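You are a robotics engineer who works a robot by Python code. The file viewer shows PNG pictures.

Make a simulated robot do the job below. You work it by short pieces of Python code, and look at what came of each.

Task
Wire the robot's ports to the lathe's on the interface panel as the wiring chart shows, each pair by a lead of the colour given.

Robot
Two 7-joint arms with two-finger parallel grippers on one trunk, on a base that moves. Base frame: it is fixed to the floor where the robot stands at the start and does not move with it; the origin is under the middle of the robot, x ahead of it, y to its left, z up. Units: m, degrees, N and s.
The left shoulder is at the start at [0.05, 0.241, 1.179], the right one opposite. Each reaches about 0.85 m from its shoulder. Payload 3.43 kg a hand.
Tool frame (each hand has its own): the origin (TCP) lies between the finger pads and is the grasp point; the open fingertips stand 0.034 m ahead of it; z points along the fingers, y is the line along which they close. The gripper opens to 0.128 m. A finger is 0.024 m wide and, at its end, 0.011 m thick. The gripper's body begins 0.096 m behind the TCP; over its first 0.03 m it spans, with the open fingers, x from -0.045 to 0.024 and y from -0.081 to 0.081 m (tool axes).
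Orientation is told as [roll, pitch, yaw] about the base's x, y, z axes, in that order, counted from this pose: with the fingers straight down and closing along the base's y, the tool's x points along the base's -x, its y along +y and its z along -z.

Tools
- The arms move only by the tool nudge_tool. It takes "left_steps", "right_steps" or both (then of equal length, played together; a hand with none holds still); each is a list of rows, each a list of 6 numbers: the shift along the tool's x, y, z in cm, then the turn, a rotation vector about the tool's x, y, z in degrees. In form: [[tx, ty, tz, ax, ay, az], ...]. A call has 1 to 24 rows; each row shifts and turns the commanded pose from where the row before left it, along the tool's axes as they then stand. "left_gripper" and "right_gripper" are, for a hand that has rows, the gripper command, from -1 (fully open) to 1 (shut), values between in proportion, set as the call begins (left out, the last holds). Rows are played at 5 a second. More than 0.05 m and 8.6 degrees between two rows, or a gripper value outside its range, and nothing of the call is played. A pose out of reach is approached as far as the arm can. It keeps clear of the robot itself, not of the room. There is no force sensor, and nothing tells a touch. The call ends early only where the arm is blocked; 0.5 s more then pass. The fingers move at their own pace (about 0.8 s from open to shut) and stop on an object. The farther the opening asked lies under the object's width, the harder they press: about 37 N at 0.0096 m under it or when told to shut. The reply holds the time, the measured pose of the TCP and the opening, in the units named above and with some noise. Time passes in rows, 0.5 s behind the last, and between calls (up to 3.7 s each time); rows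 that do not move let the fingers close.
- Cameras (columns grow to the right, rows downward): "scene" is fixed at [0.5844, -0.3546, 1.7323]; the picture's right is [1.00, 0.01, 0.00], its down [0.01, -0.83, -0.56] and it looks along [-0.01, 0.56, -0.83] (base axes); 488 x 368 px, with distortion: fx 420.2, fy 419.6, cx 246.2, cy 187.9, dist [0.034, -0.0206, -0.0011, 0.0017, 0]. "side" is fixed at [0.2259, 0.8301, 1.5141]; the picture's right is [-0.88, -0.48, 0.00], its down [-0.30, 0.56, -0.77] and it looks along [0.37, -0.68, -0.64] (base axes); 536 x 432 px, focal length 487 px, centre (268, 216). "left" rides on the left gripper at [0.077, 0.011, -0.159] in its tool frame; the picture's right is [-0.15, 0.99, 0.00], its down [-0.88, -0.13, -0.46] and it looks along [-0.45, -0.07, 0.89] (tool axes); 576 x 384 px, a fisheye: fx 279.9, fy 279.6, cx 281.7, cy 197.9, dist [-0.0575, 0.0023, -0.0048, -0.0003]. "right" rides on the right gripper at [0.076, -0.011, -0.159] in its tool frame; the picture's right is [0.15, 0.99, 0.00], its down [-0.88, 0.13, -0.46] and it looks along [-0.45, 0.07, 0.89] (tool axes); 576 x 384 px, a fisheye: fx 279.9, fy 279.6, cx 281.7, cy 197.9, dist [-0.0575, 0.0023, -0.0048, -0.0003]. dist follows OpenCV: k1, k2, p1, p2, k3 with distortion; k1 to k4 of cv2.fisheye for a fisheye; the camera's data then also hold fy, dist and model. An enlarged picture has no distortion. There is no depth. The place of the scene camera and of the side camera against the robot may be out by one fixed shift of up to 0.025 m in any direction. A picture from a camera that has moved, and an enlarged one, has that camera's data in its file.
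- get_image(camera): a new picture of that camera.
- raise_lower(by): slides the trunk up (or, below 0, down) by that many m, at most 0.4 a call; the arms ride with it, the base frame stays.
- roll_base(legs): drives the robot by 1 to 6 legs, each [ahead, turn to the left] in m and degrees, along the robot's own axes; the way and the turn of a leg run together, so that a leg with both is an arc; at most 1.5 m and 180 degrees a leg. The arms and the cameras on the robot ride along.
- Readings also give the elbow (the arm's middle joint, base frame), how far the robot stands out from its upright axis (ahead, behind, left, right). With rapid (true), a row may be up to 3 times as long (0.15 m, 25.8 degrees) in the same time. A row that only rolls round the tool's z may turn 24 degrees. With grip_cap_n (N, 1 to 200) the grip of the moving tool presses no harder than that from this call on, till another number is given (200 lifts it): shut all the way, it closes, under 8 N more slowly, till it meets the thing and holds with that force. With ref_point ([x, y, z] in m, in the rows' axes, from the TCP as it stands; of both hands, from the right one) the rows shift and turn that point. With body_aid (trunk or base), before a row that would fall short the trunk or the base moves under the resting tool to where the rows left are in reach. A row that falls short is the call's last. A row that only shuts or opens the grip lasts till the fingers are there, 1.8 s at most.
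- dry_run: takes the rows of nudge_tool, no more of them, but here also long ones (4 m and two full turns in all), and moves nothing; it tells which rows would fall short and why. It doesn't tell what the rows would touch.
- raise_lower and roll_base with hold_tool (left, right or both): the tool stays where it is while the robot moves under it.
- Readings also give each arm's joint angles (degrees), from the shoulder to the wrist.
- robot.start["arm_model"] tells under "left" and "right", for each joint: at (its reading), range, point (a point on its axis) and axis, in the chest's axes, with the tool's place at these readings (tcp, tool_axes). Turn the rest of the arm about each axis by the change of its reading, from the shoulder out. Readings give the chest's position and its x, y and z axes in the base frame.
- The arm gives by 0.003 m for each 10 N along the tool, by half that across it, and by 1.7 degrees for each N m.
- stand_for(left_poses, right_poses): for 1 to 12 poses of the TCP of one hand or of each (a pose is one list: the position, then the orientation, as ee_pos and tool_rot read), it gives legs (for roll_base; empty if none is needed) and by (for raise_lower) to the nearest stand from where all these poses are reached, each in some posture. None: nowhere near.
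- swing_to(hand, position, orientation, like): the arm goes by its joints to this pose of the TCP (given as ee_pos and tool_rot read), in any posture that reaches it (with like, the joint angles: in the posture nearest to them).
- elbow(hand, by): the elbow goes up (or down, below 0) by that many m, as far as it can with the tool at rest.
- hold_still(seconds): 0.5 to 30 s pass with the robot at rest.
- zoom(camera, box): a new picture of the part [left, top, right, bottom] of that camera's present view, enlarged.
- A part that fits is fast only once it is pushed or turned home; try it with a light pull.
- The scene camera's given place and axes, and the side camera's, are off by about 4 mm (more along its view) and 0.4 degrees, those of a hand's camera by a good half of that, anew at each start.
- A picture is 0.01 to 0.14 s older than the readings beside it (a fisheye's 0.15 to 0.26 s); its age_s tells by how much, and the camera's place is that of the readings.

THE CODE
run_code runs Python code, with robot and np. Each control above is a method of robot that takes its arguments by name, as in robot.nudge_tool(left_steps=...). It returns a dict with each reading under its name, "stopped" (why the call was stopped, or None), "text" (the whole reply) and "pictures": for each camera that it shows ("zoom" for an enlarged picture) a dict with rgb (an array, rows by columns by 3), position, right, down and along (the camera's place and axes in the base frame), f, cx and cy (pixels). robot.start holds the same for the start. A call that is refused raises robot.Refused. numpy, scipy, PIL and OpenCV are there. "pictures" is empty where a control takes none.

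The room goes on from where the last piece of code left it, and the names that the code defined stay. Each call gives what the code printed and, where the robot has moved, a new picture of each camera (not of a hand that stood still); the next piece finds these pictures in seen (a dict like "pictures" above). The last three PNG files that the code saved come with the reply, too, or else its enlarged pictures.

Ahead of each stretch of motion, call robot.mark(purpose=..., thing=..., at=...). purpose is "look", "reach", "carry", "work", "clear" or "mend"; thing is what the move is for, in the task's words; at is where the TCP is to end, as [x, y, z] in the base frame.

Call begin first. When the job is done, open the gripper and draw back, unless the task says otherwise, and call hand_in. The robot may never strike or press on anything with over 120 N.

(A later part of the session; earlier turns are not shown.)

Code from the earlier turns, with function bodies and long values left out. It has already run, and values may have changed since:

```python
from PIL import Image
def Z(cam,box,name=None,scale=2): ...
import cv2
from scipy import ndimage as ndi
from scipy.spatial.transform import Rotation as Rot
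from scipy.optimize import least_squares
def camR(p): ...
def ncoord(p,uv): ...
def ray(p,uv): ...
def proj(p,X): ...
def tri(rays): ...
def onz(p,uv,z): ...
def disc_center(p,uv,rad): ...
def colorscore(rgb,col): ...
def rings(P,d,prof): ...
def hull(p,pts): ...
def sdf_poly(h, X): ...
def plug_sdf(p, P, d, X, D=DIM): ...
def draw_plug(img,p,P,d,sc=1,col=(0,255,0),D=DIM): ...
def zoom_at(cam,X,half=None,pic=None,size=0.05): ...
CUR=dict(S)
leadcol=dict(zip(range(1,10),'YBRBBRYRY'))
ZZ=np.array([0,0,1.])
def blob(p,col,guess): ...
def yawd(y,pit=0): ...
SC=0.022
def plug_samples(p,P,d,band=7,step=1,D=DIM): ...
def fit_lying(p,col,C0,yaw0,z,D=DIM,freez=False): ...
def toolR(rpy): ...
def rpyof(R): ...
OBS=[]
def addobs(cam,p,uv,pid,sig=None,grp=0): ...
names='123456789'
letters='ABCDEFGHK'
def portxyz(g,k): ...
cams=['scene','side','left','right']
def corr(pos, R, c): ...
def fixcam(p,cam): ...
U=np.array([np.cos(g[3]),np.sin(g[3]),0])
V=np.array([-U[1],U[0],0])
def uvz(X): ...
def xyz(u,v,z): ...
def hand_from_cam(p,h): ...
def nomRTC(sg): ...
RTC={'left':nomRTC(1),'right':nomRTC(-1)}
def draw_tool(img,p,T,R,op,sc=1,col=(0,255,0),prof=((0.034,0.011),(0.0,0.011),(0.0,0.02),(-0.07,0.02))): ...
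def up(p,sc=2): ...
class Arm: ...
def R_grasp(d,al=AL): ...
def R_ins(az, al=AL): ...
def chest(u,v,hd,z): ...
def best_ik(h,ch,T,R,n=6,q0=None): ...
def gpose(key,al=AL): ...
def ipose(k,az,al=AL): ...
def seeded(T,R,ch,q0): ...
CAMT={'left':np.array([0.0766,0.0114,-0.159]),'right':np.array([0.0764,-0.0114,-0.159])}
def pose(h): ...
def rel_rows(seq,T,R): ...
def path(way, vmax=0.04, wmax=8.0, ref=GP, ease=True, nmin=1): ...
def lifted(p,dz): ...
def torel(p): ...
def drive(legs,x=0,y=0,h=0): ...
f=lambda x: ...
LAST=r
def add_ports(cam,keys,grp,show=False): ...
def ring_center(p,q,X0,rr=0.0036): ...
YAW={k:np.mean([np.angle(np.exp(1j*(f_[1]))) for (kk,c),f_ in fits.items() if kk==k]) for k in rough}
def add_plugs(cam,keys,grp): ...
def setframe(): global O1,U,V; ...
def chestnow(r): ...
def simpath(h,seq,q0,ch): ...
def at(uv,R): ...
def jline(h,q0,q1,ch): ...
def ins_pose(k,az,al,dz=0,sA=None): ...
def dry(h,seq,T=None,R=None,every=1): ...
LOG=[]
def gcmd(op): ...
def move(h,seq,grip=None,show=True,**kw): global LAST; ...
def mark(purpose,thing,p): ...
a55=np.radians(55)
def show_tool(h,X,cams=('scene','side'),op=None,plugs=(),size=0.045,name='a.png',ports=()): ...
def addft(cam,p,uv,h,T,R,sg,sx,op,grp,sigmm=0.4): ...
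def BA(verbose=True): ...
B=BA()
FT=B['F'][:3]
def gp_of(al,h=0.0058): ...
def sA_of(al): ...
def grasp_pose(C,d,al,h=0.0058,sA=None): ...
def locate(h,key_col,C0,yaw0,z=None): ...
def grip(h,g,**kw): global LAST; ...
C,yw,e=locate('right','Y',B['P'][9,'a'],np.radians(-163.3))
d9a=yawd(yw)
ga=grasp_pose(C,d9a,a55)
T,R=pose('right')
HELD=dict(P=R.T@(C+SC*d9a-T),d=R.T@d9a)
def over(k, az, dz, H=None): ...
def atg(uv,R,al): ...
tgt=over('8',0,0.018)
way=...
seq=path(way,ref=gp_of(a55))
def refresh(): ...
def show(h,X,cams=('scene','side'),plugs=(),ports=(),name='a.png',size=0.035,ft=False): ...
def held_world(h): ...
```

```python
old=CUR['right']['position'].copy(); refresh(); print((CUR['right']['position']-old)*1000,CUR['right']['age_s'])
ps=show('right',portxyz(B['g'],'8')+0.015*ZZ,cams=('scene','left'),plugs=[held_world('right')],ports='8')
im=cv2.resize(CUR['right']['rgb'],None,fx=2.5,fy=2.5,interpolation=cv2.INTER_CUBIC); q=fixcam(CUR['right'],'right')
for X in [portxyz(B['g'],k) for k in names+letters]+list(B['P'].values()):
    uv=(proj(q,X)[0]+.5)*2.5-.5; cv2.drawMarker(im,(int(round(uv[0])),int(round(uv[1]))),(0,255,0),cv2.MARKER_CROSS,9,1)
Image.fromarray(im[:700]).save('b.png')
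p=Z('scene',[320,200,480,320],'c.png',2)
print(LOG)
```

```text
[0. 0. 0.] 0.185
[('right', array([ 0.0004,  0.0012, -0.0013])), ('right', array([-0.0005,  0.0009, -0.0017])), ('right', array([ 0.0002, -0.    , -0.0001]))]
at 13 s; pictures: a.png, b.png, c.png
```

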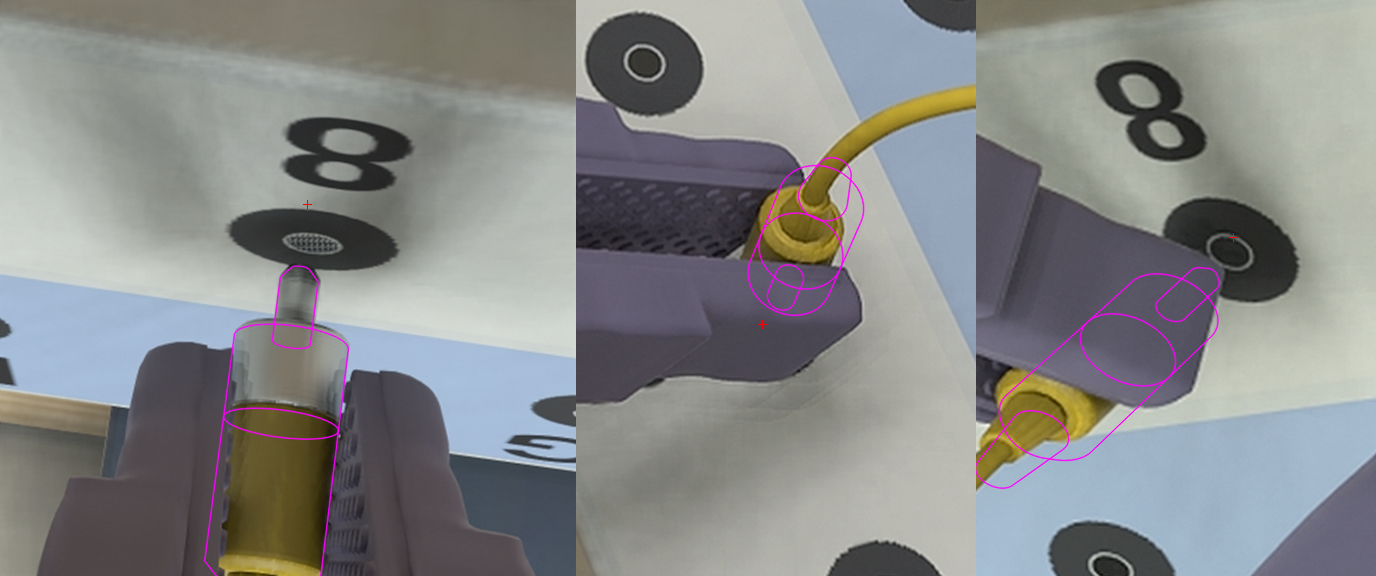

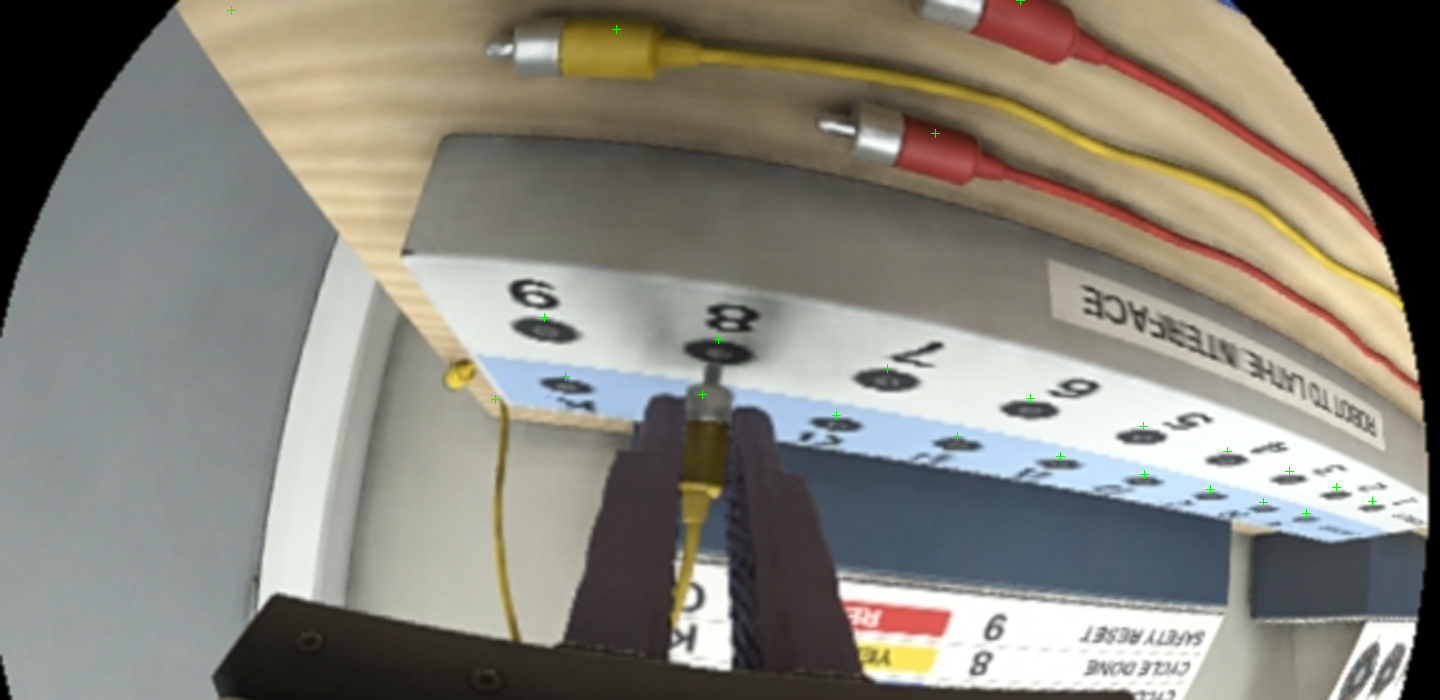

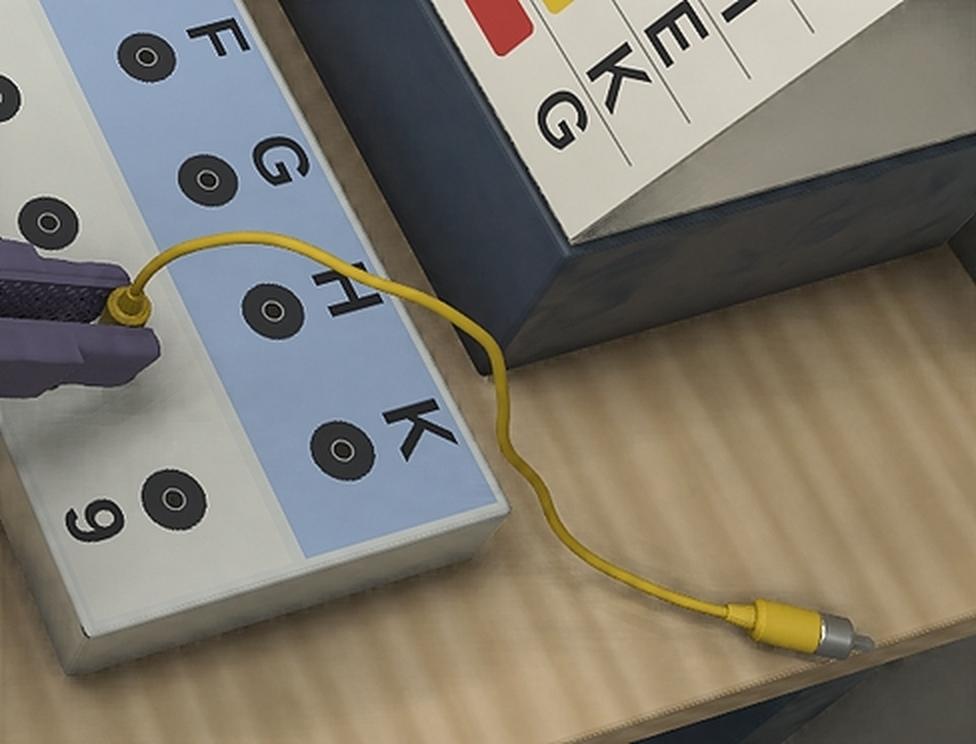

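```python
o1=[o for o in OBS if o['cam']=='left' and o['grp']==1][0]
print('left cam reported change',(CUR['left']['position']-o1['pos'])*1000,np.degrees(Rot.from_matrix(camR(CUR['left'])@o1['R'].T).as_rotvec()))
print(LAST['text'])
def port_obs(cam,k,qfix):
    X=portxyz(B['g'],k); p=zoom_at(cam,X,size=0.03); q=qfix(p)
    g_=cv2.GaussianBlur(p['rgb'].astype(np.float32).max(2),(0,0),0.8)
    th=np.linspace(0,2*np.pi,60,endpoint=False); c=np.stack([np.cos(th),np.sin(th),0*th],1)
    g0=proj(q,X)[0]; E=proj(q,X+c*0.011)-g0
    if not(20<g0[0]<p['rgb'].shape[1]-20 and 20<g0[1]<p['rgb'].shape[0]-20): return None
    nrm=np.roll(E,-1,0)-np.roll(E,1,0); nrm=np.stack([nrm[:,1],-nrm[:,0]],1); nrm/=np.linalg.norm(nrm,axis=1)[:,None]; nrm*=np.sign((nrm*E).sum(1))[:,None]
    smp=lambda uv: ndi.map_coordinates(g_,[uv[...,1],uv[...,0]],order=1,mode='nearest')
    px=q['f']/np.dot(X-q['position'],q['along'])/1000; rng_=port_obs.rng*px
    offs=np.stack(np.meshgrid(np.arange(-rng_,rng_,1.5),np.arange(-rng_,rng_,1.5)),-1).reshape(-1,1,2)
    a_=smp(g0+offs+E+2.5*nrm); b_=smp(g0+offs+E-2.5*nrm); sc=np.clip((a_-b_)/(a_+b_+10),0,0.35).mean(1)
    cen=g0+offs[np.argmax(sc),0]
    for it in range(2):
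        ts=np.arange(-4,4.01,0.25); prof=smp(cen+E[:,None]+ts[None,:,None]*nrm[:,None]); gr=np.gradient(prof,axis=1)
        i=np.argmax(gr,1); con=(prof[:,-1]-prof[:,0])/(prof[:,-1]+prof[:,0]+10); ok=con>0.15
        if ok.sum()<24: return None
        A=np.c_[nrm,np.ones(len(nrm))][ok]; r=least_squares(lambda x:A@x-ts[i][ok],np.zeros(3),loss='cauchy',f_scale=0.5); cen=cen+r.x[:2]
    return p,cen,ok.mean(),np.median(np.abs(r.fun))
port_obs.rng=7
def shifted(p,dp):
    q=dict(p); R=Rot.from_rotvec(dp['w']).as_matrix(); q['position']=dp['c']+R@(p['position']-dp['c'])+dp['t']; q['right'],q['down'],q['along']=(R@camR(p)).T; return q
def pnp(h,ports='',plugs=(),dp0=None,verbose=True,st=0.003,sw=0.25):
    T,R=hand_from_cam(CUR[h],h); dp=dp0 or dict(c=T,t=np.zeros(3),w=np.zeros(3)); data=[]
    qf=lambda p: shifted(fixcam(p,h),dp)
    for k in ports:
        o=port_obs(h,k,qf)
        if o is not None and o[2]>0.6 and o[3]<0.8: data.append((k,portxyz(B['g'],k),o[0],o[1],0.00015))
    for k in plugs:
        X=B['P'][k]; p=zoom_at(h,X,size=0.04); q=qf(p); C,yw,e=fit_lying(q,leadcol[k[0]],X,YAW[k],X[2])
        if np.linalg.norm(C-X)<0.012: data.append((k,X,p,proj(q,C)[0],0.0004))
    def f(x):
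        d=dict(c=T,t=x[:3]/1000,w=x[3:]/1000); r=[]
        for k,X,p,uv,s in data:
            q=shifted(fixcam(p,h),d); r+=list((proj(q,X)[0]-uv)/q['f']*np.dot(X-q['position'],q['along'])/s)
        return np.r_[r,x[:3]/1000/st,x[3:]/1000/np.radians(sw)]
    r=least_squares(f,np.zeros(6),loss='soft_l1',f_scale=2); dp=dict(c=T,t=r.x[:3]/1000,w=r.x[3:]/1000)
    sdv=np.sqrt(np.diag(np.linalg.inv(r.jac.T@r.jac)))
    if verbose: print(h,'dt uvz',(np.array([dp['t']@U,dp['t']@V,dp['t'][2]])*1000).round(2),'dw uvz',np.degrees([dp['w']@U,dp['w']@V,dp['w'][2]]).round(2),'sd',sdv[:3].round(2),[(d[0],np.round(np.linalg.norm(r.fun[2*i:2*i+2])*d[4]*1000,2).item()) for i,d in enumerate(data)])
    dp['data']=data; return dp
dpr=pnp('right','987654KGFED',[(7,'b'),(8,'b')])
dpl=pnp('left','123ABCD89',[(1,'a'),(2,'a'),(5,'a'),(8,'a'),(1,'b'),(4,'b')])
```

```text
left cam reported change [-0.9 -0.8  1.4] [ 0.0796 -0.1602  0.1655]
clock: 12.3
left_ee_pos: [0.5091, 0.3888, 1.1457]
left_tool_rot: [0.0, 0.0, 17.0]
left_opening: 0.128
left_joint angles: [-17.7, 129.1, 31.8, 102.0, 127.9, -90.1, 29.2]
left_elbow: [0.2143, 0.4358, 1.3704]
right_ee_pos: [0.7598, 0.0466, 0.9323]
right_tool_rot: [-0.1, -55.1, 17.0]
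right_opening: 0.0134
right_joint angles: [102.2, 15.3, -124.7, 114.2, -149.0, 75.8, -59.1]
right_elbow: [0.6515, -0.2506, 1.2327]
right joints allow a turn about the tool's z of: [260.0, -140.0]
trunk travel left (down, up): [-0.35, 0.051]
robot x, y, heading: [0.2278, -0.0523, 17.1]
stands out: [0.572, 0.28, 0.549, 0.372]
chest position: [0.2304, -0.0559, 1.1813]
chest axes: [[0.9568, 0.2908, 0.0], [-0.2908, 0.9568, 0.0], [0.0, 0.0, 1.0]]
right dt uvz [ 1.28 -2.66 -3.96] dw uvz [ 0.07 -0.06 -0.24] sd [0.2  0.1  0.12] [('9', 0.08), ('8', 0.2), ('7', 0.05), ('6', 0.19), ('5', 0.09), ('4', 0.03), ('K', 0.04), ('G', 0.02), ('F', 0.15), ('E', 0.07), ('D', 0.04), ((7, 'b'), 0.5), ((8, 'b'), 0.23)]
left dt uvz [ 0.03  0.34 -0.99] dw uvz [-0.14  0.08 -0.2 ] sd [0.4  0.31 0.34] [('1', 0.08), ('2', 0.01), ('3', 0.03), ('A', 0.05), ('B', 0.03), ('C', 0.02), ('D', 0.09), ('8', 0.03), ((1, 'a'), 0.13), ((2, 'a'), 0.36), ((5, 'a'), 0.19), ((8, 'a'), 0.13), ((1, 'b'), 0.29), ((4, 'b'), 0.15)]
at 13 s; pictures: 289_zoom.png, 290_zoom.png, 291_zoom.png
```

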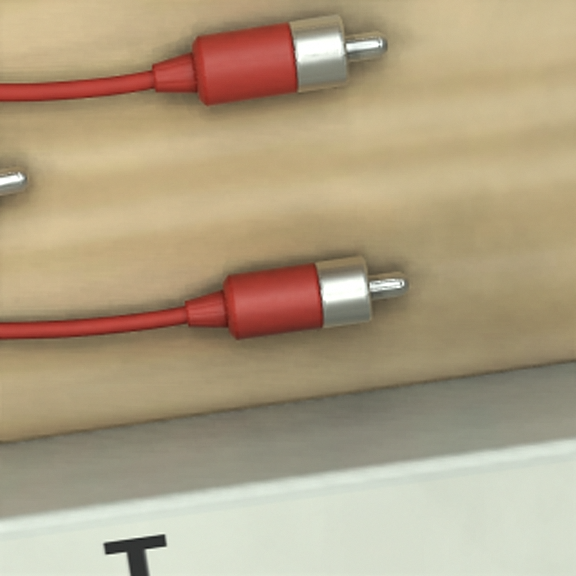

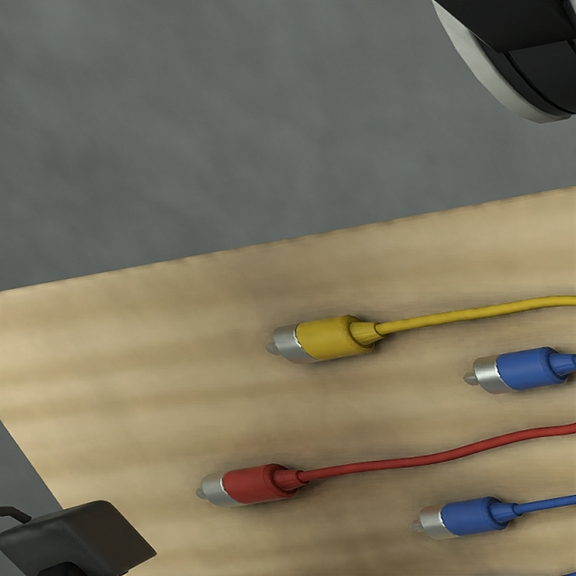

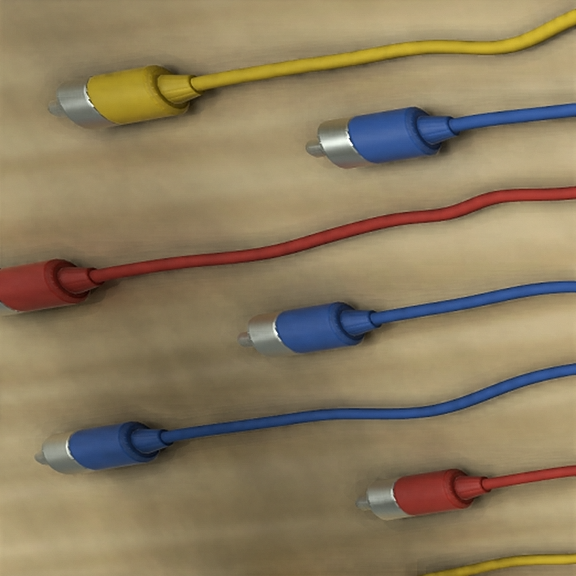

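```python
import inspect
def add_pnp(h,dp,grp):
    for k,X,p,uv,s in dp['data']: addobs(h,p,uv,k,sig=s/np.linalg.norm(X-p['position']),grp=grp)
add_pnp('right',dpr,3); add_pnp('left',dpl,3)
def BA(verbose=True):
    keys=sorted({o['pid'] for o in OBS if isinstance(o['pid'],tuple)},key=str)
    grps=sorted({(o['cam'],o['grp']) for o in OBS if o['cam'] in('left','right')})
    cen={}
    for o in OBS:
        if o['cam'] in('left','right'): cen[o['cam'],o['grp']]=o['pos']+o['R']@(RTC[o['cam']].T@-CAMT[o['cam']])
    def unpack(x):
        C={c:x[6*i:6*i+6] for i,c in enumerate(cams)}; sh=x[24:27]; g=x[27:33]; zp=x[33]; F=x[34:38]
        P={k:np.array([x[38+2*i],x[39+2*i],zp]) for i,k in enumerate(keys)}
        n0=38+2*len(keys); G={k:x[n0+6*i:n0+6*i+6] for i,k in enumerate(grps)}
        return C,sh,g,zp,P,G,F
    def f(x,det=False):
        C,sh,g,zp,P,G,F=unpack(x); r=[]
        rc={c:Rot.from_rotvec(C[c][3:]).as_matrix() for c in cams}; rg={k:Rot.from_rotvec(G[k][3:]).as_matrix() for k in grps}
        PP={k:portxyz(g,k) for k in names+letters}; PP.update(P)
        for o in OBS:
            hand=o['cam'] in('left','right')
            pos=o['pos']+o['R']@C[o['cam']][:3]; R=o['R']@rc[o['cam']]
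            if hand:
                k=(o['cam'],o['grp']); pos=cen[k]+rg[k]@(pos-cen[k])+G[k][:3]; R=rg[k]@R
            else: pos=pos+sh
            if 'ft' in o:
                T_,R_,sg,sx,op=o['ft']; X=T_+R_@np.array([F[0]+sx*F[1],sg*(op/2+F[3]),F[2]]); k=(o['h'],o['grp']); X=cen[k]+rg[k]@(X-cen[k])+G[k][:3]
            else: X=PP[o['pid']]
            q=R.T@(X-pos); r+=list((q[:2]/q[2]-o['n'])/o['sig'])
        if det: return np.array(r).reshape(-1,2)
        for c in cams:
            s=1 if c in('scene','side') else 0.55
            r+=list(C[c][:3]/(np.array([.003,.003,.005])*s))+list(C[c][3:]/(np.radians(0.3)*s))
        for k in grps: r+=list(G[k][:3]/0.001)+list(G[k][3:]/np.radians(0.15))
        r+=list(sh/0.015)+list((F-[0,0.0115,0.034,0.0003])/[0.002,0.001,0.001,0.0007])
        return np.array(r)
    x0=np.r_[np.concatenate([B['C'][c] for c in cams]),B['sh'],B['g'],B['zp'],0,0.0115,0.034,0,np.concatenate([B['P'][k][:2] for k in keys]),np.zeros(6*len(grps))]
    r=least_squares(f,x0,x_scale=0.001,loss='soft_l1',f_scale=2)
    C,sh,g,zp,P,G,F=unpack(r.x)
    cov=np.linalg.inv(r.jac.T@r.jac); sdv=np.sqrt(np.diag(cov))
    if verbose:
        print('rms',np.sqrt(np.mean(f(r.x,True)**2)))
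        for c in cams: print(c,C[c][:3]*1000,np.degrees(C[c][3:]))
        for k in grps: print(k,(G[k][:3]*1000).round(2),np.degrees(G[k][3:]).round(2))
        print('shift',sh,'grid',g,np.degrees(g[3]),'sd',sdv[27:38],'zplug',zp,'F',F)
    return dict(C=C,sh=sh,g=g,zp=zp,P=P,G=G,F=F,res=f(r.x,True))
Bold=B; B=BA(); setframe(); FT=B['F'][:3]
dpr=pnp('right','987654KGFED',[(7,'b'),(8,'b')])
p=zoom_at('right',B['P'][7,'b'],half=50); q=shifted(fixcam(p,'right'),dpr)
C,yw,e=fit_lying(q,'Y',B['P'][7,'b'],YAW[7,'b'],B['zp']); im=up(p); draw_plug(im,q,C+SC*yawd(yw),yawd(yw),2); Image.fromarray(im[300:850]).save('a.png')
pq7=(p,q,C,yw)
```

```text
rms 0.39781587465070606
scene [-0.2489  0.303   0.4974] [ 0.1655  0.2323 -0.0809]
side [-0.627  -0.2795 -1.7133] [-0.0123 -0.0259 -0.1261]
left [ 0.4939 -0.8994 -1.9863] [0.0436 0.151  0.1874]
right [-0.5892 -1.1345 -5.1292] [ 0.0481  0.0659 -0.1452]
('left', 0) [ 0.33 -1.92  0.31] [ 0.14 -0.09 -0.  ]
('left', 1) [-0.45  0.67  0.78] [-0.01 -0.03  0.06]
('left', 3) [ 0.14  0.09 -0.39] [ 0.02  0.11 -0.17]
('right', 0) [ 0.23  0.46 -0.55] [ 0.   -0.    0.01]
('right', 1) [0.25 1.15 0.42] [-0.04 -0.03  0.13]
('right', 2) [-0.08  0.08  0.62] [0.13 0.07 0.06]
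('right', 3) [-0.46 -1.03 -1.42] [-0.03 -0.02 -0.03]
shift [0.0041 0.0106 0.0073] grid [ 0.6725  0.4315  0.8836 -1.2711  0.0561  0.0643] -72.82999635926679 sd [0.0009 0.0007 0.0009 0.0011 0.0001 0.0001 0.0009 0.0008 0.0001 0.0007 0.0002] zplug 0.8454145182877697 F [-0.0007  0.0116  0.0334  0.0009]
right dt uvz [ 0.85 -0.63 -1.47] dw uvz [ 0.04 -0.04 -0.02] sd [0.19 0.09 0.12] [('9', 0.06), ('8', 0.04), ('7', 0.07), ('6', 0.13), ('5', 0.13), ('4', 0.09), ('K', 0.0), ('G', 0.03), ('F', 0.02), ('E', 0.16), ('D', 0.06), ((7, 'b'), 0.25), ((8, 'b'), 0.35)]
at 13 s; pictures: a.png
```

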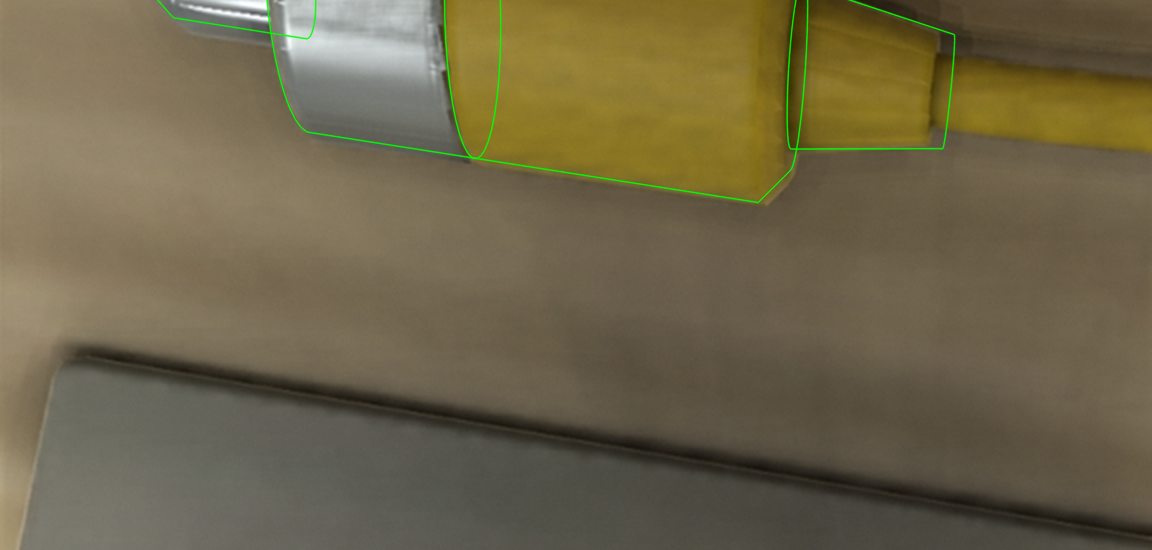

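```python
DIM=dict(r=0.0075,ls=0.011,lb=0.032,lt=0.041,rb0=0.0043,rb1=0.0028,ch=0.0018,pin=0.010,rp=0.0025)
def profile(D): return np.array([(-D['pin'],0),(-D['pin'],D['rp']*.5),(-D['pin']+.0015,D['rp']),(0,D['rp']),(0,D['r']),(D['ls'],D['r']),(D['lb']-D['ch'],D['r']),(D['lb'],D['r']-D['ch']),(D['lb'],D['rb0']),(D['lt'],D['rb1']),(D['lt'],0.0019),(D['lt']+.006,0.0019)])
def frame(d,ref):
    a=ref-d*(ref@d); a/=np.linalg.norm(a); return a,np.cross(d,a)
def contour_spec(q,P,d,D):
    # list of (segment index, fraction, angle, kind) on the outline and rims
    pr=profile(D); a,b=frame(d,q['position']-P); w=q['position']-P; wr=w@a; ws=-(w@d); spec=[]
    for i in(1,2,4,5,6,8):
        (s0,r0),(s1,r1)=pr[i],pr[i+1]; k=(r1-r0)/(s1-s0); c=(r0+k*(ws-s0))/wr
        if abs(c)>=1: continue
        for f in np.linspace(0.1,0.9,max(1,int((s1-s0)/0.001))):
            for sg in(-1,1): spec.append((i,f,sg*np.arccos(c),0))
    for i,n in((1,14),(4,44),(5,44),(6,44),(7,36),(8,24),(9,18)):
        for t in np.linspace(-np.pi,np.pi,n,endpoint=False):
            if i in(6,7):   # soft creases: only where they are an outline
                nn=[]
                for j in(i-1,i):
                    ds,dr=pr[j+1]-pr[j]; nn.append(ds*(wr*np.cos(t)-pr[i][1])-dr*(ws-pr[i][0]))
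                if nn[0]*nn[1]>0: continue
            if i==8: continue
            spec.append((i,0,t,1))
    return np.array(spec),a
def contour_pts(spec,a0,P,d,D):
    pr=profile(D); a,b=frame(d,a0); i=spec[:,0].astype(int); f=spec[:,1:2]; t=spec[:,2:3]
    sr=pr[i]*(1-f)+pr[i+1]*f; rad=np.cos(t)*a+np.sin(t)*b
    X=P-sr[:,:1]*d+sr[:,1:]*rad; dl=pr[i+1]-pr[i]
    tg=np.where(spec[:,3:]==0,-dl[:,:1]*d+dl[:,1:]*rad,-np.sin(t)*a+np.cos(t)*b)
    return X,tg/np.linalg.norm(tg,axis=1)[:,None]
def visible(q,X,P,d,D,hand=None):
    v=q['position']-X; v/=np.linalg.norm(v,axis=1)[:,None]; ts=np.r_[np.arange(0.0004,0.02,0.0004),np.arange(0.02,0.14,0.0015)]
    Y=X[:,None]+ts[None,:,None]*v[:,None]; s=-(Y-P)@d; rr=np.linalg.norm(Y-P+s[...,None]*d,axis=2); pr=profile(D)
    rm=np.interp(s,pr[:,0]+np.arange(len(pr))*1e-7,pr[:,1],left=-1,right=-1); ok=~(rr<rm-0.00012).any(1)
    if hand is not None:
        T,R,op=hand; L=(Y-T)@R; th=np.where(L[...,2]>-0.008,0.012,0.018)
        ok&=~((np.abs(L[...,0]-FT[0])<FT[1]+.0008)&(L[...,2]<FT[2]+.0008)&(L[...,2]>-0.1)&(np.abs(L[...,1])>op/2-0.0005)&(np.abs(L[...,1])<op/2+th)).any(1)
    return ok
def edge_meas(q,img,P,d,D,rng_mm,hand=None,sel=None):
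    spec,a0=contour_spec(q,P,d,D); X,tg=contour_pts(spec,a0,P,d,D); ok=visible(q,X,P,d,D,hand)
    if sel is not None: ok&=sel(spec,X)
    spec,X,tg=spec[ok],X[ok],tg[ok]
    if len(spec)==0: return spec,a0,np.zeros((0,2)),np.zeros((0,2)),np.zeros(0),1
    uv=proj(q,X); t2=proj(q,X+1e-4*tg)-uv; t2/=np.linalg.norm(t2,axis=1)[:,None]+1e-12; n=np.stack([t2[:,1],-t2[:,0]],1)
    px=q['f']/np.dot(P-q['position'],q['along'])/1000; L=max(2.5,rng_mm*px); ts=np.arange(-L,L+.01,0.25); st=max(0.7,0.12*px)
    def smp(off):
        o=0
        for k in(-1,0,1):
            pts=uv[:,None]+(ts[None,:,None]+off)*n[:,None]+k*max(1,0.2*px)*t2[:,None]
            o=o+np.stack([ndi.map_coordinates(img[...,c],[pts[...,1],pts[...,0]],order=1,mode='nearest') for c in range(3)],-1)
        return o/3
    G=np.linalg.norm(smp(st)-smp(-st),axis=2); Gw=G*np.exp(-0.5*(ts/L)**2)
    i=np.argmax(Gw,1); g=G[np.arange(len(i)),i]; good=(i>0)&(i<len(ts)-1)&(g>0.04)
    H,W=img.shape[:2]; good&=(uv[:,0]>3)&(uv[:,0]<W-4)&(uv[:,1]>3)&(uv[:,1]<H-4)
    return spec[good],a0,(uv+ts[i][:,None]*n)[good],n[good],np.minimum(g[good]/0.2,1),px
def feat(rgb):
    f=cv2.GaussianBlur(rgb.astype(np.float32),(0,0),0.8)+12; l=np.log(f); m=l.mean(2,keepdims=True); return (l-m)*1.5+m*0.6
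def draw_fit(q,P,d,D,hand=None,sc=1,meas=None):
    im=np.array(Image.fromarray(q['rgb']).resize((int(q['rgb'].shape[1]*sc),int(q['rgb'].shape[0]*sc)),Image.LANCZOS)); im=np.clip(255*(im/255.)**0.8,0,255).astype(np.uint8)
    spec,a0=contour_spec(q,P,d,D); X,tg=contour_pts(spec,a0,P,d,D); X=X[visible(q,X,P,d,D,hand)]
    if len(X):
        for u in (proj(q,X)+.5)*sc-.5: cv2.circle(im,tuple((u*16).astype(int).tolist()),16,(255,0,255),-1,cv2.LINE_AA,4)
    return im
def center_zoom(cam,X,qf,size):
    # zoom whose middle shows X
    p=zoom_at(cam,X,size=size); return qf(p)
views=[]
for cam,k,dp in(('right',(7,'b'),dpr),('right',(8,'b'),dpr),('left',(8,'a'),None),('left',(5,'a'),None),('left',(2,'a'),None),('side',(2,'a'),None),('side',(8,'a'),None),('scene',(2,'a'),None)):
    if cam=='right':
        uv=proj(shifted(fixcam(CUR[cam],cam),dp),B['P'][k])[0]; p=Z(cam,[int(uv[0]-55),int(max(0,uv[1]-22)),int(uv[0]+55),int(uv[1]+22)]); q=shifted(fixcam(p,cam),dp)
    else: q=fixcam(zoom_at(cam,B['P'][k],size=0.04),cam)
    C,yw,e=fit_lying(q,leadcol[k[0]],B['P'][k],YAW[k],B['zp'],DIM); views.append([q,feat(q['rgb']),C,yw])
dk=['r','ls','lb','lt','rb0','rb1','ch','pin','rp']
x=np.r_[[DIM[k]*1000 for k in dk],np.concatenate([[v[2][0]*1000,v[2][1]*1000,v[3]*30] for v in views])]
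def getp(x,i): d=yawd(x[9+3*i+2]/30); return np.array([x[9+3*i]/1000,x[10+3*i]/1000,B['zp']])+SC*d,d
for rg in(1.2,0.7,0.5):
    D=dict(zip(dk,x[:9]/1000)); M=[edge_meas(v[0],v[1],*getp(x,i),D,rg) for i,v in enumerate(views)]
    def f(dx):
        y=x+dx; D=dict(zip(dk,y[:9]/1000)); r=[]
        for i,(v,(spec,a0,uv,n,w,px)) in enumerate(zip(views,M)):
            X,_=contour_pts(spec,a0,*getp(y,i),D); r.append(((proj(v[0],X)-uv)*n).sum(1)/px*w)
        return np.concatenate(r)
    r=least_squares(f,np.zeros(len(x)),loss='cauchy',f_scale=0.12,diff_step=None); x=x+r.x; print(dict(zip(dk,x[:9].round(2))),np.median(np.abs(r.fun)))
DIM=dict(zip(dk,x[:9]/1000))
ims=[draw_fit(v[0],*getp(x,i),DIM) for i,v in enumerate(views)]
Image.fromarray(np.vstack([np.hstack(ims[:2]),np.hstack([ims[2],np.pad(ims[5],((0,144),(0,40),(0,0)))])])).save('a.png')
```

```text
{'r': np.float64(7.35), 'ls': np.float64(10.84), 'lb': np.float64(31.82), 'lt': np.float64(40.81), 'rb0': np.float64(4.38), 'rb1': np.float64(2.82), 'ch': np.float64(1.6), 'pin': np.float64(9.45), 'rp': np.float64(2.67)} 0.08613758870337243
{'r': np.float64(7.34), 'ls': np.float64(10.85), 'lb': np.float64(31.83), 'lt': np.float64(40.83), 'rb0': np.float64(4.39), 'rb1': np.float64(2.82), 'ch': np.float64(1.58), 'pin': np.float64(9.42), 'rp': np.float64(2.75)} 0.0750489451525749
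{'r': np.float64(7.34), 'ls': np.float64(10.86), 'lb': np.float64(31.84), 'lt': np.float64(40.84), 'rb0': np.float64(4.38), 'rb1': np.float64(2.82), 'ch': np.float64(1.57), 'pin': np.float64(9.42), 'rp': np.float64(2.76)} 0.06392626848514885
at 13 s; pictures: a.png
```

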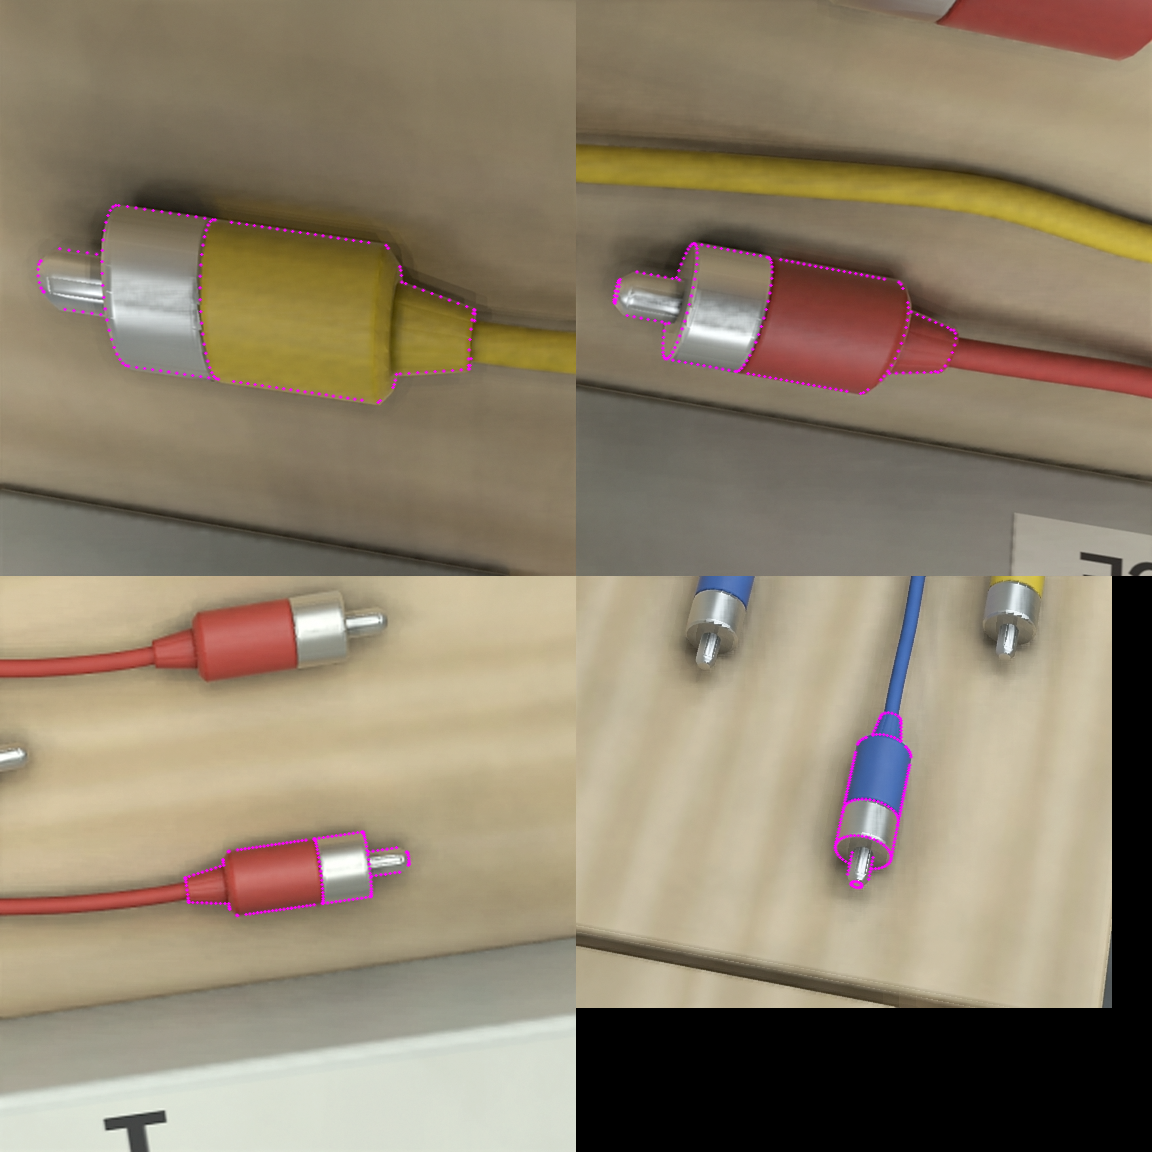

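```python
DIM['rp']=0.0026
def true_hand(h,dp):
    T,R=hand_from_cam(CUR[h],h); Rw=Rot.from_rotvec(dp['w']).as_matrix(); return dp['c']+Rw@(T-dp['c'])+dp['t'],Rw@R
def fit_free(qs,P0,d0,hand=None,sp=0.002,sa=4,rngs=(2.0,1.2,0.7,0.5),wts=None,verbose=True):
    # 5-dof fit of one plug in several views; the middle of the body is the pivot
    fs=[feat(q['rgb']) for q in qs]; a,b=frame(d0,np.array([0.31,0.77,0.55])); C0=P0-SC*d0; x=np.zeros(5); wts=wts or [1]*len(qs)
    def get(y):
        d=d0+(y[3]*a+y[4]*b)/30; d/=np.linalg.norm(d); return C0+y[:3]/1000+SC*d,d
    for rg in rngs:
        M=[edge_meas(q,f_,*get(x),DIM,rg,hand) for q,f_ in zip(qs,fs)]
        def f(dx):
            y=x+dx; r=[]
            for q,(spec,a0,uv,n,w,px),wt in zip(qs,M,wts):
                if len(spec)==0: continue
                X,_=contour_pts(spec,a0,*get(y),DIM); r.append(((proj(q,X)-uv)*n).sum(1)/px*w*wt)
            return np.r_[np.concatenate(r),y[:3]/1000/sp*0.2,y[3:]/30/np.radians(sa)*0.2]
        r=least_squares(f,np.zeros(5),loss='cauchy',f_scale=max(0.12,rg*0.2)); x=x+r.x
    if verbose: print('n',[len(m[0]) for m in M],'med res',np.median(np.abs(r.fun)).round(3))
    return get(x)
def crop(im,q,X,sc,w=400,h=576):
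    uv=(proj(q,X)[0]*sc).astype(int); x0=np.clip(uv[0]-w//2,0,im.shape[1]-w); y0=np.clip(uv[1]-h//2,0,im.shape[0]-h); return im[y0:y0+h,x0:x0+w]
def rep(P,d,k):
    X=portxyz(B['g'],k); tip=P+DIM['pin']*d; e=tip-X
    return f"tip-port uvz mm {(np.array([e@U,e@V,e[2]])*1000).round(2)} tilt(u,v) deg {np.degrees([d@U,d@V]).round(1)} sleeve gap {(P[2]-X[2])*1000:.2f}"
dpl=pnp('left','123ABCD89',[(1,'a'),(2,'a'),(5,'a'),(8,'a'),(1,'b'),(4,'b')])
Tt,Rt=true_hand('right',dpr); hand=(Tt,Rt,0.0147)
P,d=Tt+Rt@(HELD['P']+[0.0013,0,-0.0018]),Rt@HELD['d']; print('prior',rep(P,d,'8'))
Xc=P-0.016*d
qs=[shifted(fixcam(zoom_at('right',Xc,half=42),'right'),dpr),fixcam(zoom_at('scene',Xc,size=0.03),'scene'),shifted(fixcam(zoom_at('left',Xc,size=0.03),'left'),dpl)]
for sub in([0],[0,1],[0,2],[0,1,2]):
    P1,d1=fit_free([qs[i] for i in sub],P,d,hand); print(sub,rep(P1,d1,'8'),Rt.T@(P1-Tt),Rt.T@d1)
Image.fromarray(np.hstack([draw_fit(qs[0],P1,d1,DIM,hand)]+[crop(draw_fit(q,P1,d1,DIM,hand,2),q,Xc,2) for q in qs[1:]])).save('a.png')
```

```text
left dt uvz [-0.02  0.25 -0.33] dw uvz [-0.12  0.06 -0.17] sd [0.39 0.31 0.34] [('1', 0.06), ('2', 0.02), ('3', 0.04), ('A', 0.04), ('B', 0.04), ('C', 0.03), ('D', 0.06), ('8', 0.02), ((1, 'a'), 0.1), ((2, 'a'), 0.12), ((5, 'a'), 0.15), ((8, 'a'), 0.08), ((1, 'b'), 0.16), ((4, 'b'), 0.04)]
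prior tip-port uvz mm [ 1.19 -0.66  4.84] tilt(u,v) deg [0.  0.1] sleeve gap 14.26
n [103] med res 0.068
[0] tip-port uvz mm [ 1.23 -2.25  4.69] tilt(u,v) deg [0.  0.4] sleeve gap 14.10 [ 0.0113 -0.0001  0.0421] [0.8166 0.0005 0.5773]
n [100, 75] med res 0.08
[0, 1] tip-port uvz mm [ 1.25 -2.62  4.58] tilt(u,v) deg [ 0.2 -0.9] sleeve gap 13.99 [ 0.0114 -0.      0.042 ] [ 0.8293 -0.0032  0.5587]
n [102, 52] med res 0.077
[0, 2] tip-port uvz mm [ 1.25 -2.46  4.55] tilt(u,v) deg [ 0.2 -0.8] sleeve gap 13.96 [ 0.0114 -0.0001  0.0421] [ 0.8282 -0.002   0.5604]
n [100, 74, 51] med res 0.085
[0, 1, 2] tip-port uvz mm [ 1.27 -2.65  4.57] tilt(u,v) deg [ 0.3 -1. ] sleeve gap 13.98 [ 0.0115 -0.0001  0.042 ] [ 0.8301 -0.0041  0.5576]
at 13 s; pictures: a.png
```

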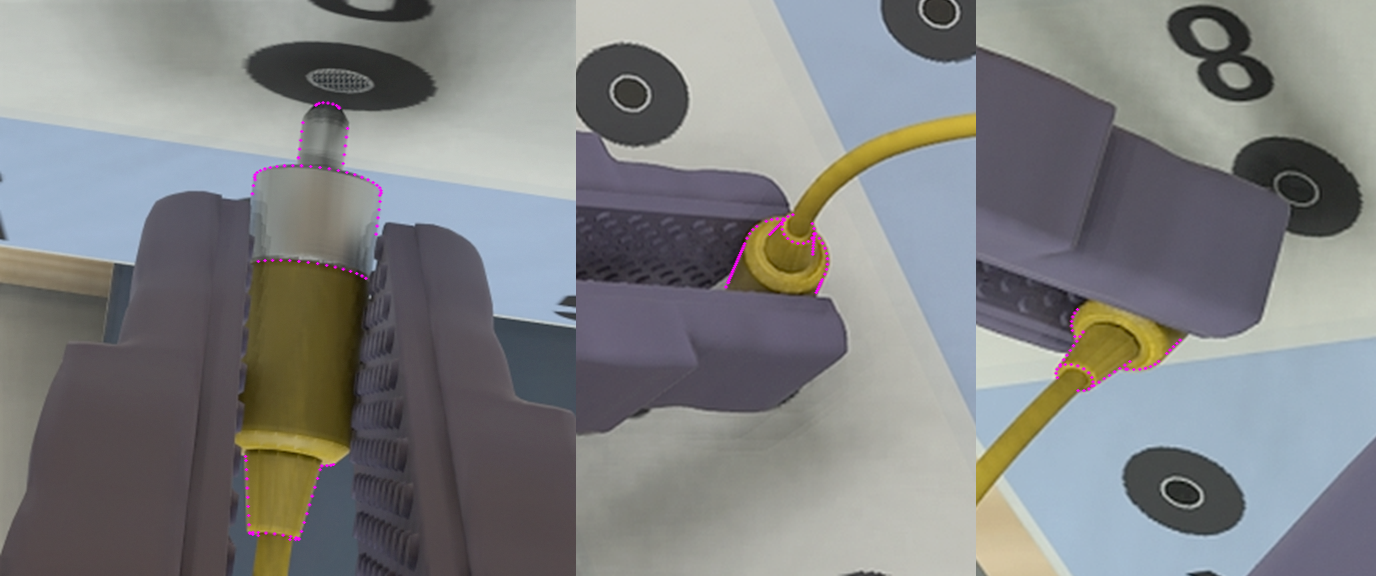

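```python
HELD=dict(P=Rt.T@(P1-Tt),d=Rt.T@d1)
def rel_move(h,Tt,Rt,seq,grip=None,**kw):
    global LAST
    a_={h+'_steps':rel_rows(seq,Tt,Rt)}
    if grip is not None: a_[h+'_gripper']=grip
    LAST=robot.nudge_tool(**a_,**kw)
    print('t',LAST['clock'],'open',LAST[h+'_opening'],'stopped',LAST['stopped'],'q',LAST[h+'_joint angles']); refresh()
def upright(Rt,k,dz):
    d=Rt@HELD['d']; R=Rot.from_rotvec(np.cross(d,-ZZ)).as_matrix()@Rt
    return portxyz(B['g'],k)+dz*ZZ-R@HELD['P'],R
def measure(h,k,ports,plugs=(),cams=('scene',),name='a.png',sp=0.002,sa=4,dp0=None,rngs=(2.0,1.2,0.7,0.5),sub=None):
    dp=pnp(h,ports,plugs,dp0=dp0); Tt,Rt=true_hand(h,dp); hand=(Tt,Rt,0.0147)
    P,d=Tt+Rt@HELD['P'],Rt@HELD['d']; Xc=P-0.016*d; print('rigid',rep(P,d,k))
    qs=[shifted(fixcam(zoom_at(h,Xc,half=42),h),dp)]+[fixcam(zoom_at(c,Xc,size=0.03),c) for c in cams]
    P1,d1=fit_free([qs[i] for i in (sub or range(len(qs)))],P,d,hand,sp,sa,rngs); print('fit  ',rep(P1,d1,k),'in hand',(Rt.T@(P1-Tt)*1000).round(1),(Rt.T@d1).round(3))
    Image.fromarray(np.hstack([draw_fit(qs[0],P1,d1,DIM,hand)]+[crop(draw_fit(q,P1,d1,DIM,hand,2),q,Xc,2) for q in qs[1:]])).save(name)
    return Tt,Rt,P1,d1
rel_move('right',Tt,Rt,[upright(Rt,'8',DIM['pin']+0.0018)])
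Tt,Rt,P1,d1=measure('right','8','97654KGFED',[(7,'b'),(8,'b')])
```

```text
t 13.2 open 0.0134 stopped None q [101.3, 14.9, -125.3, 113.8, -150.9, 76.5, -58.0]
right dt uvz [-0.68  0.06  0.28] dw uvz [-0.28 -0.01  0.01] sd [0.19 0.1  0.13] [('9', 0.04), ('7', 0.03), ('6', 0.06), ('5', 0.12), ('4', 0.08), ('K', 0.03), ('G', 0.04), ('F', 0.04), ('E', 0.1), ('D', 0.04), ((7, 'b'), 0.12), ((8, 'b'), 0.31)]
rigid tip-port uvz mm [ 0.52 -0.96  2.45] tilt(u,v) deg [ 0.1 -0.2] sleeve gap 11.87
n [102, 74] med res 0.079
fit   tip-port uvz mm [ 0.48 -1.    2.52] tilt(u,v) deg [-0.2 -0. ] sleeve gap 11.93 in hand [11.4 -0.  41.9] [ 0.828 -0.     0.56 ]
at 13 s; pictures: scene, right, side, a.png
```

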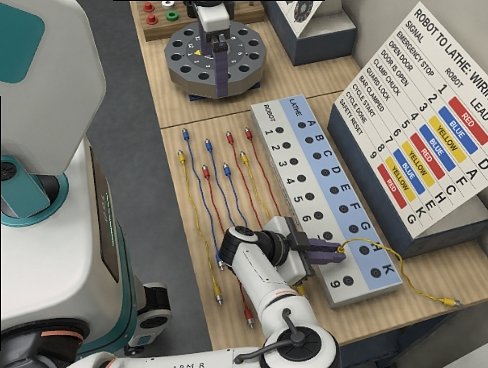

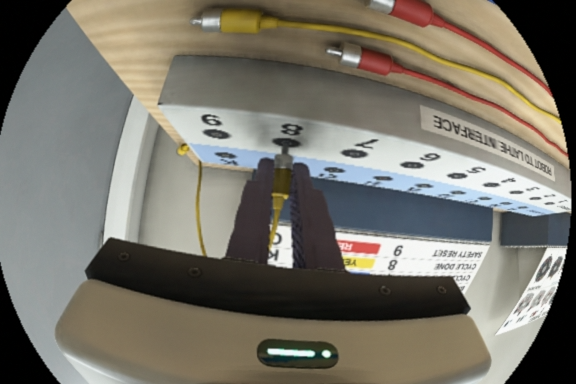

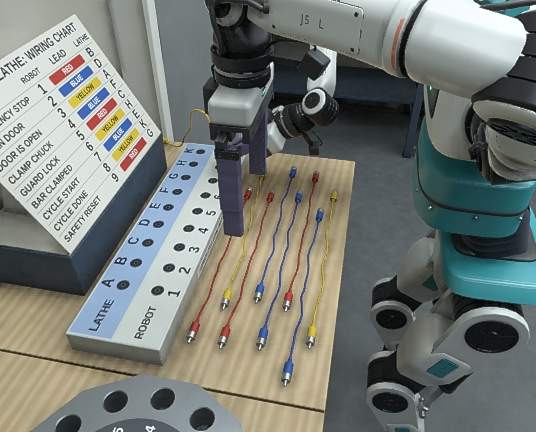

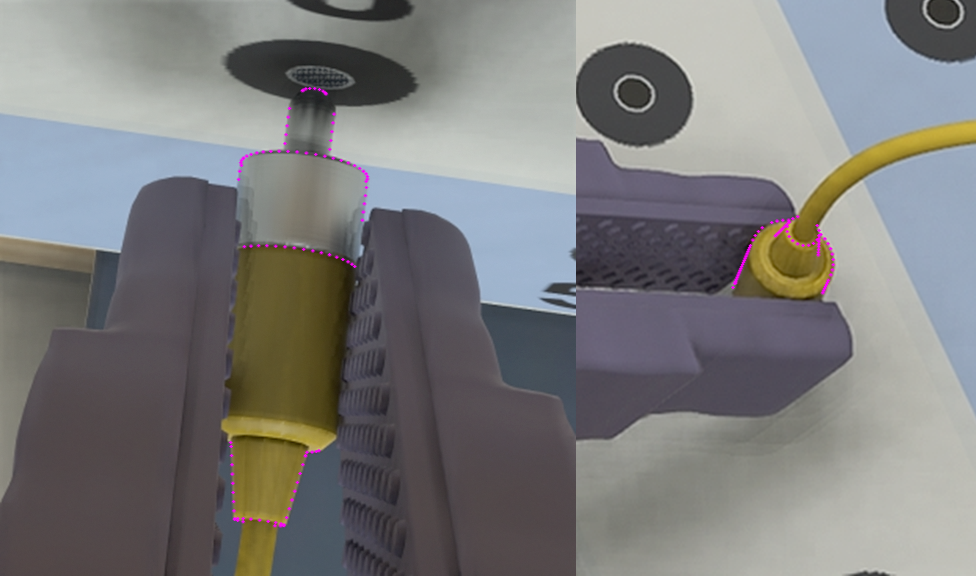

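```python
refresh()
Tt,Rt,P1,d1=measure('right','8','97654KGFED',[(7,'b'),(8,'b')])
```

```text
right dt uvz [-0.68  0.07  0.27] dw uvz [-0.27 -0.01  0.01] sd [0.19 0.1  0.13] [('9', 0.04), ('7', 0.03), ('6', 0.06), ('5', 0.11), ('4', 0.08), ('K', 0.02), ('G', 0.04), ('F', 0.04), ('E', 0.11), ('D', 0.04), ((7, 'b'), 0.13), ((8, 'b'), 0.34)]
rigid tip-port uvz mm [ 0.52 -0.95  2.44] tilt(u,v) deg [ 0.1 -0.2] sleeve gap 11.86
n [102, 73] med res 0.079
fit   tip-port uvz mm [ 0.48 -1.02  2.51] tilt(u,v) deg [-0.2 -0. ] sleeve gap 11.93 in hand [11.5 -0.1 41.9] [0.828 0.    0.56 ]
at 13 s; pictures: a.png
```

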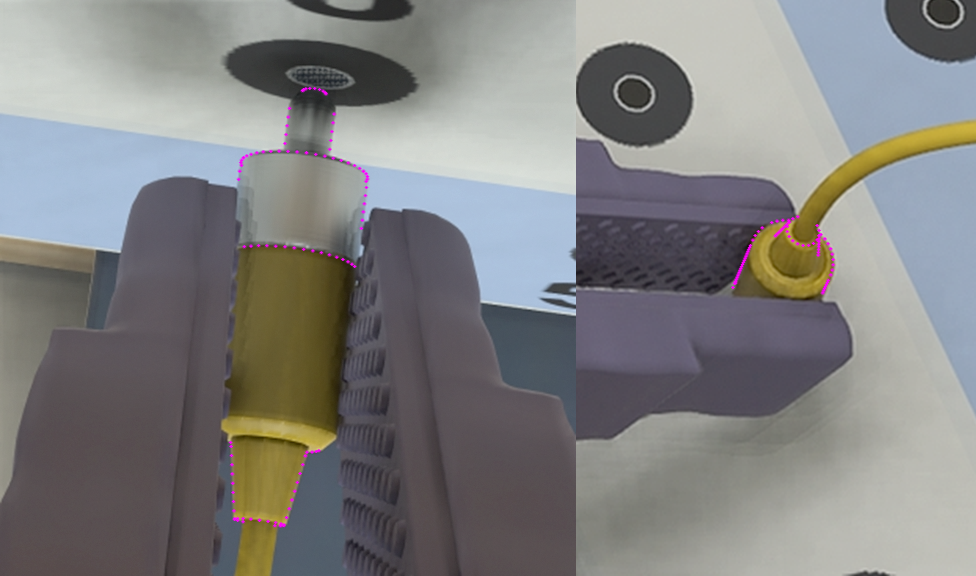

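```python
r=robot.hold_still(seconds=0.5); print(r['clock']); refresh()
Tt,Rt,P1,d1=measure('right','8','97654KGFED',[(7,'b'),(8,'b')])
```

```text
13.7
right dt uvz [-0.54  0.18 -1.02] dw uvz [ 0.08 -0.07  0.03] sd [0.19 0.1  0.12] [('9', 0.05), ('7', 0.06), ('6', 0.05), ('5', 0.09), ('4', 0.1), ('K', 0.04), ('G', 0.04), ('F', 0.04), ('E', 0.15), ('D', 0.04), ((7, 'b'), 0.14), ((8, 'b'), 0.3)]
rigid tip-port uvz mm [ 0.42 -0.92  1.4 ] tilt(u,v) deg [0.1 0.1] sleeve gap 10.81
n [103, 75] med res 0.088
fit   tip-port uvz mm [ 0.42 -1.48  1.39] tilt(u,v) deg [ 0.1 -0.7] sleeve gap 10.81 in hand [11.7 -0.1 41.6] [ 0.838 -0.004  0.546]
at 14 s; pictures: scene, side, a.png
```

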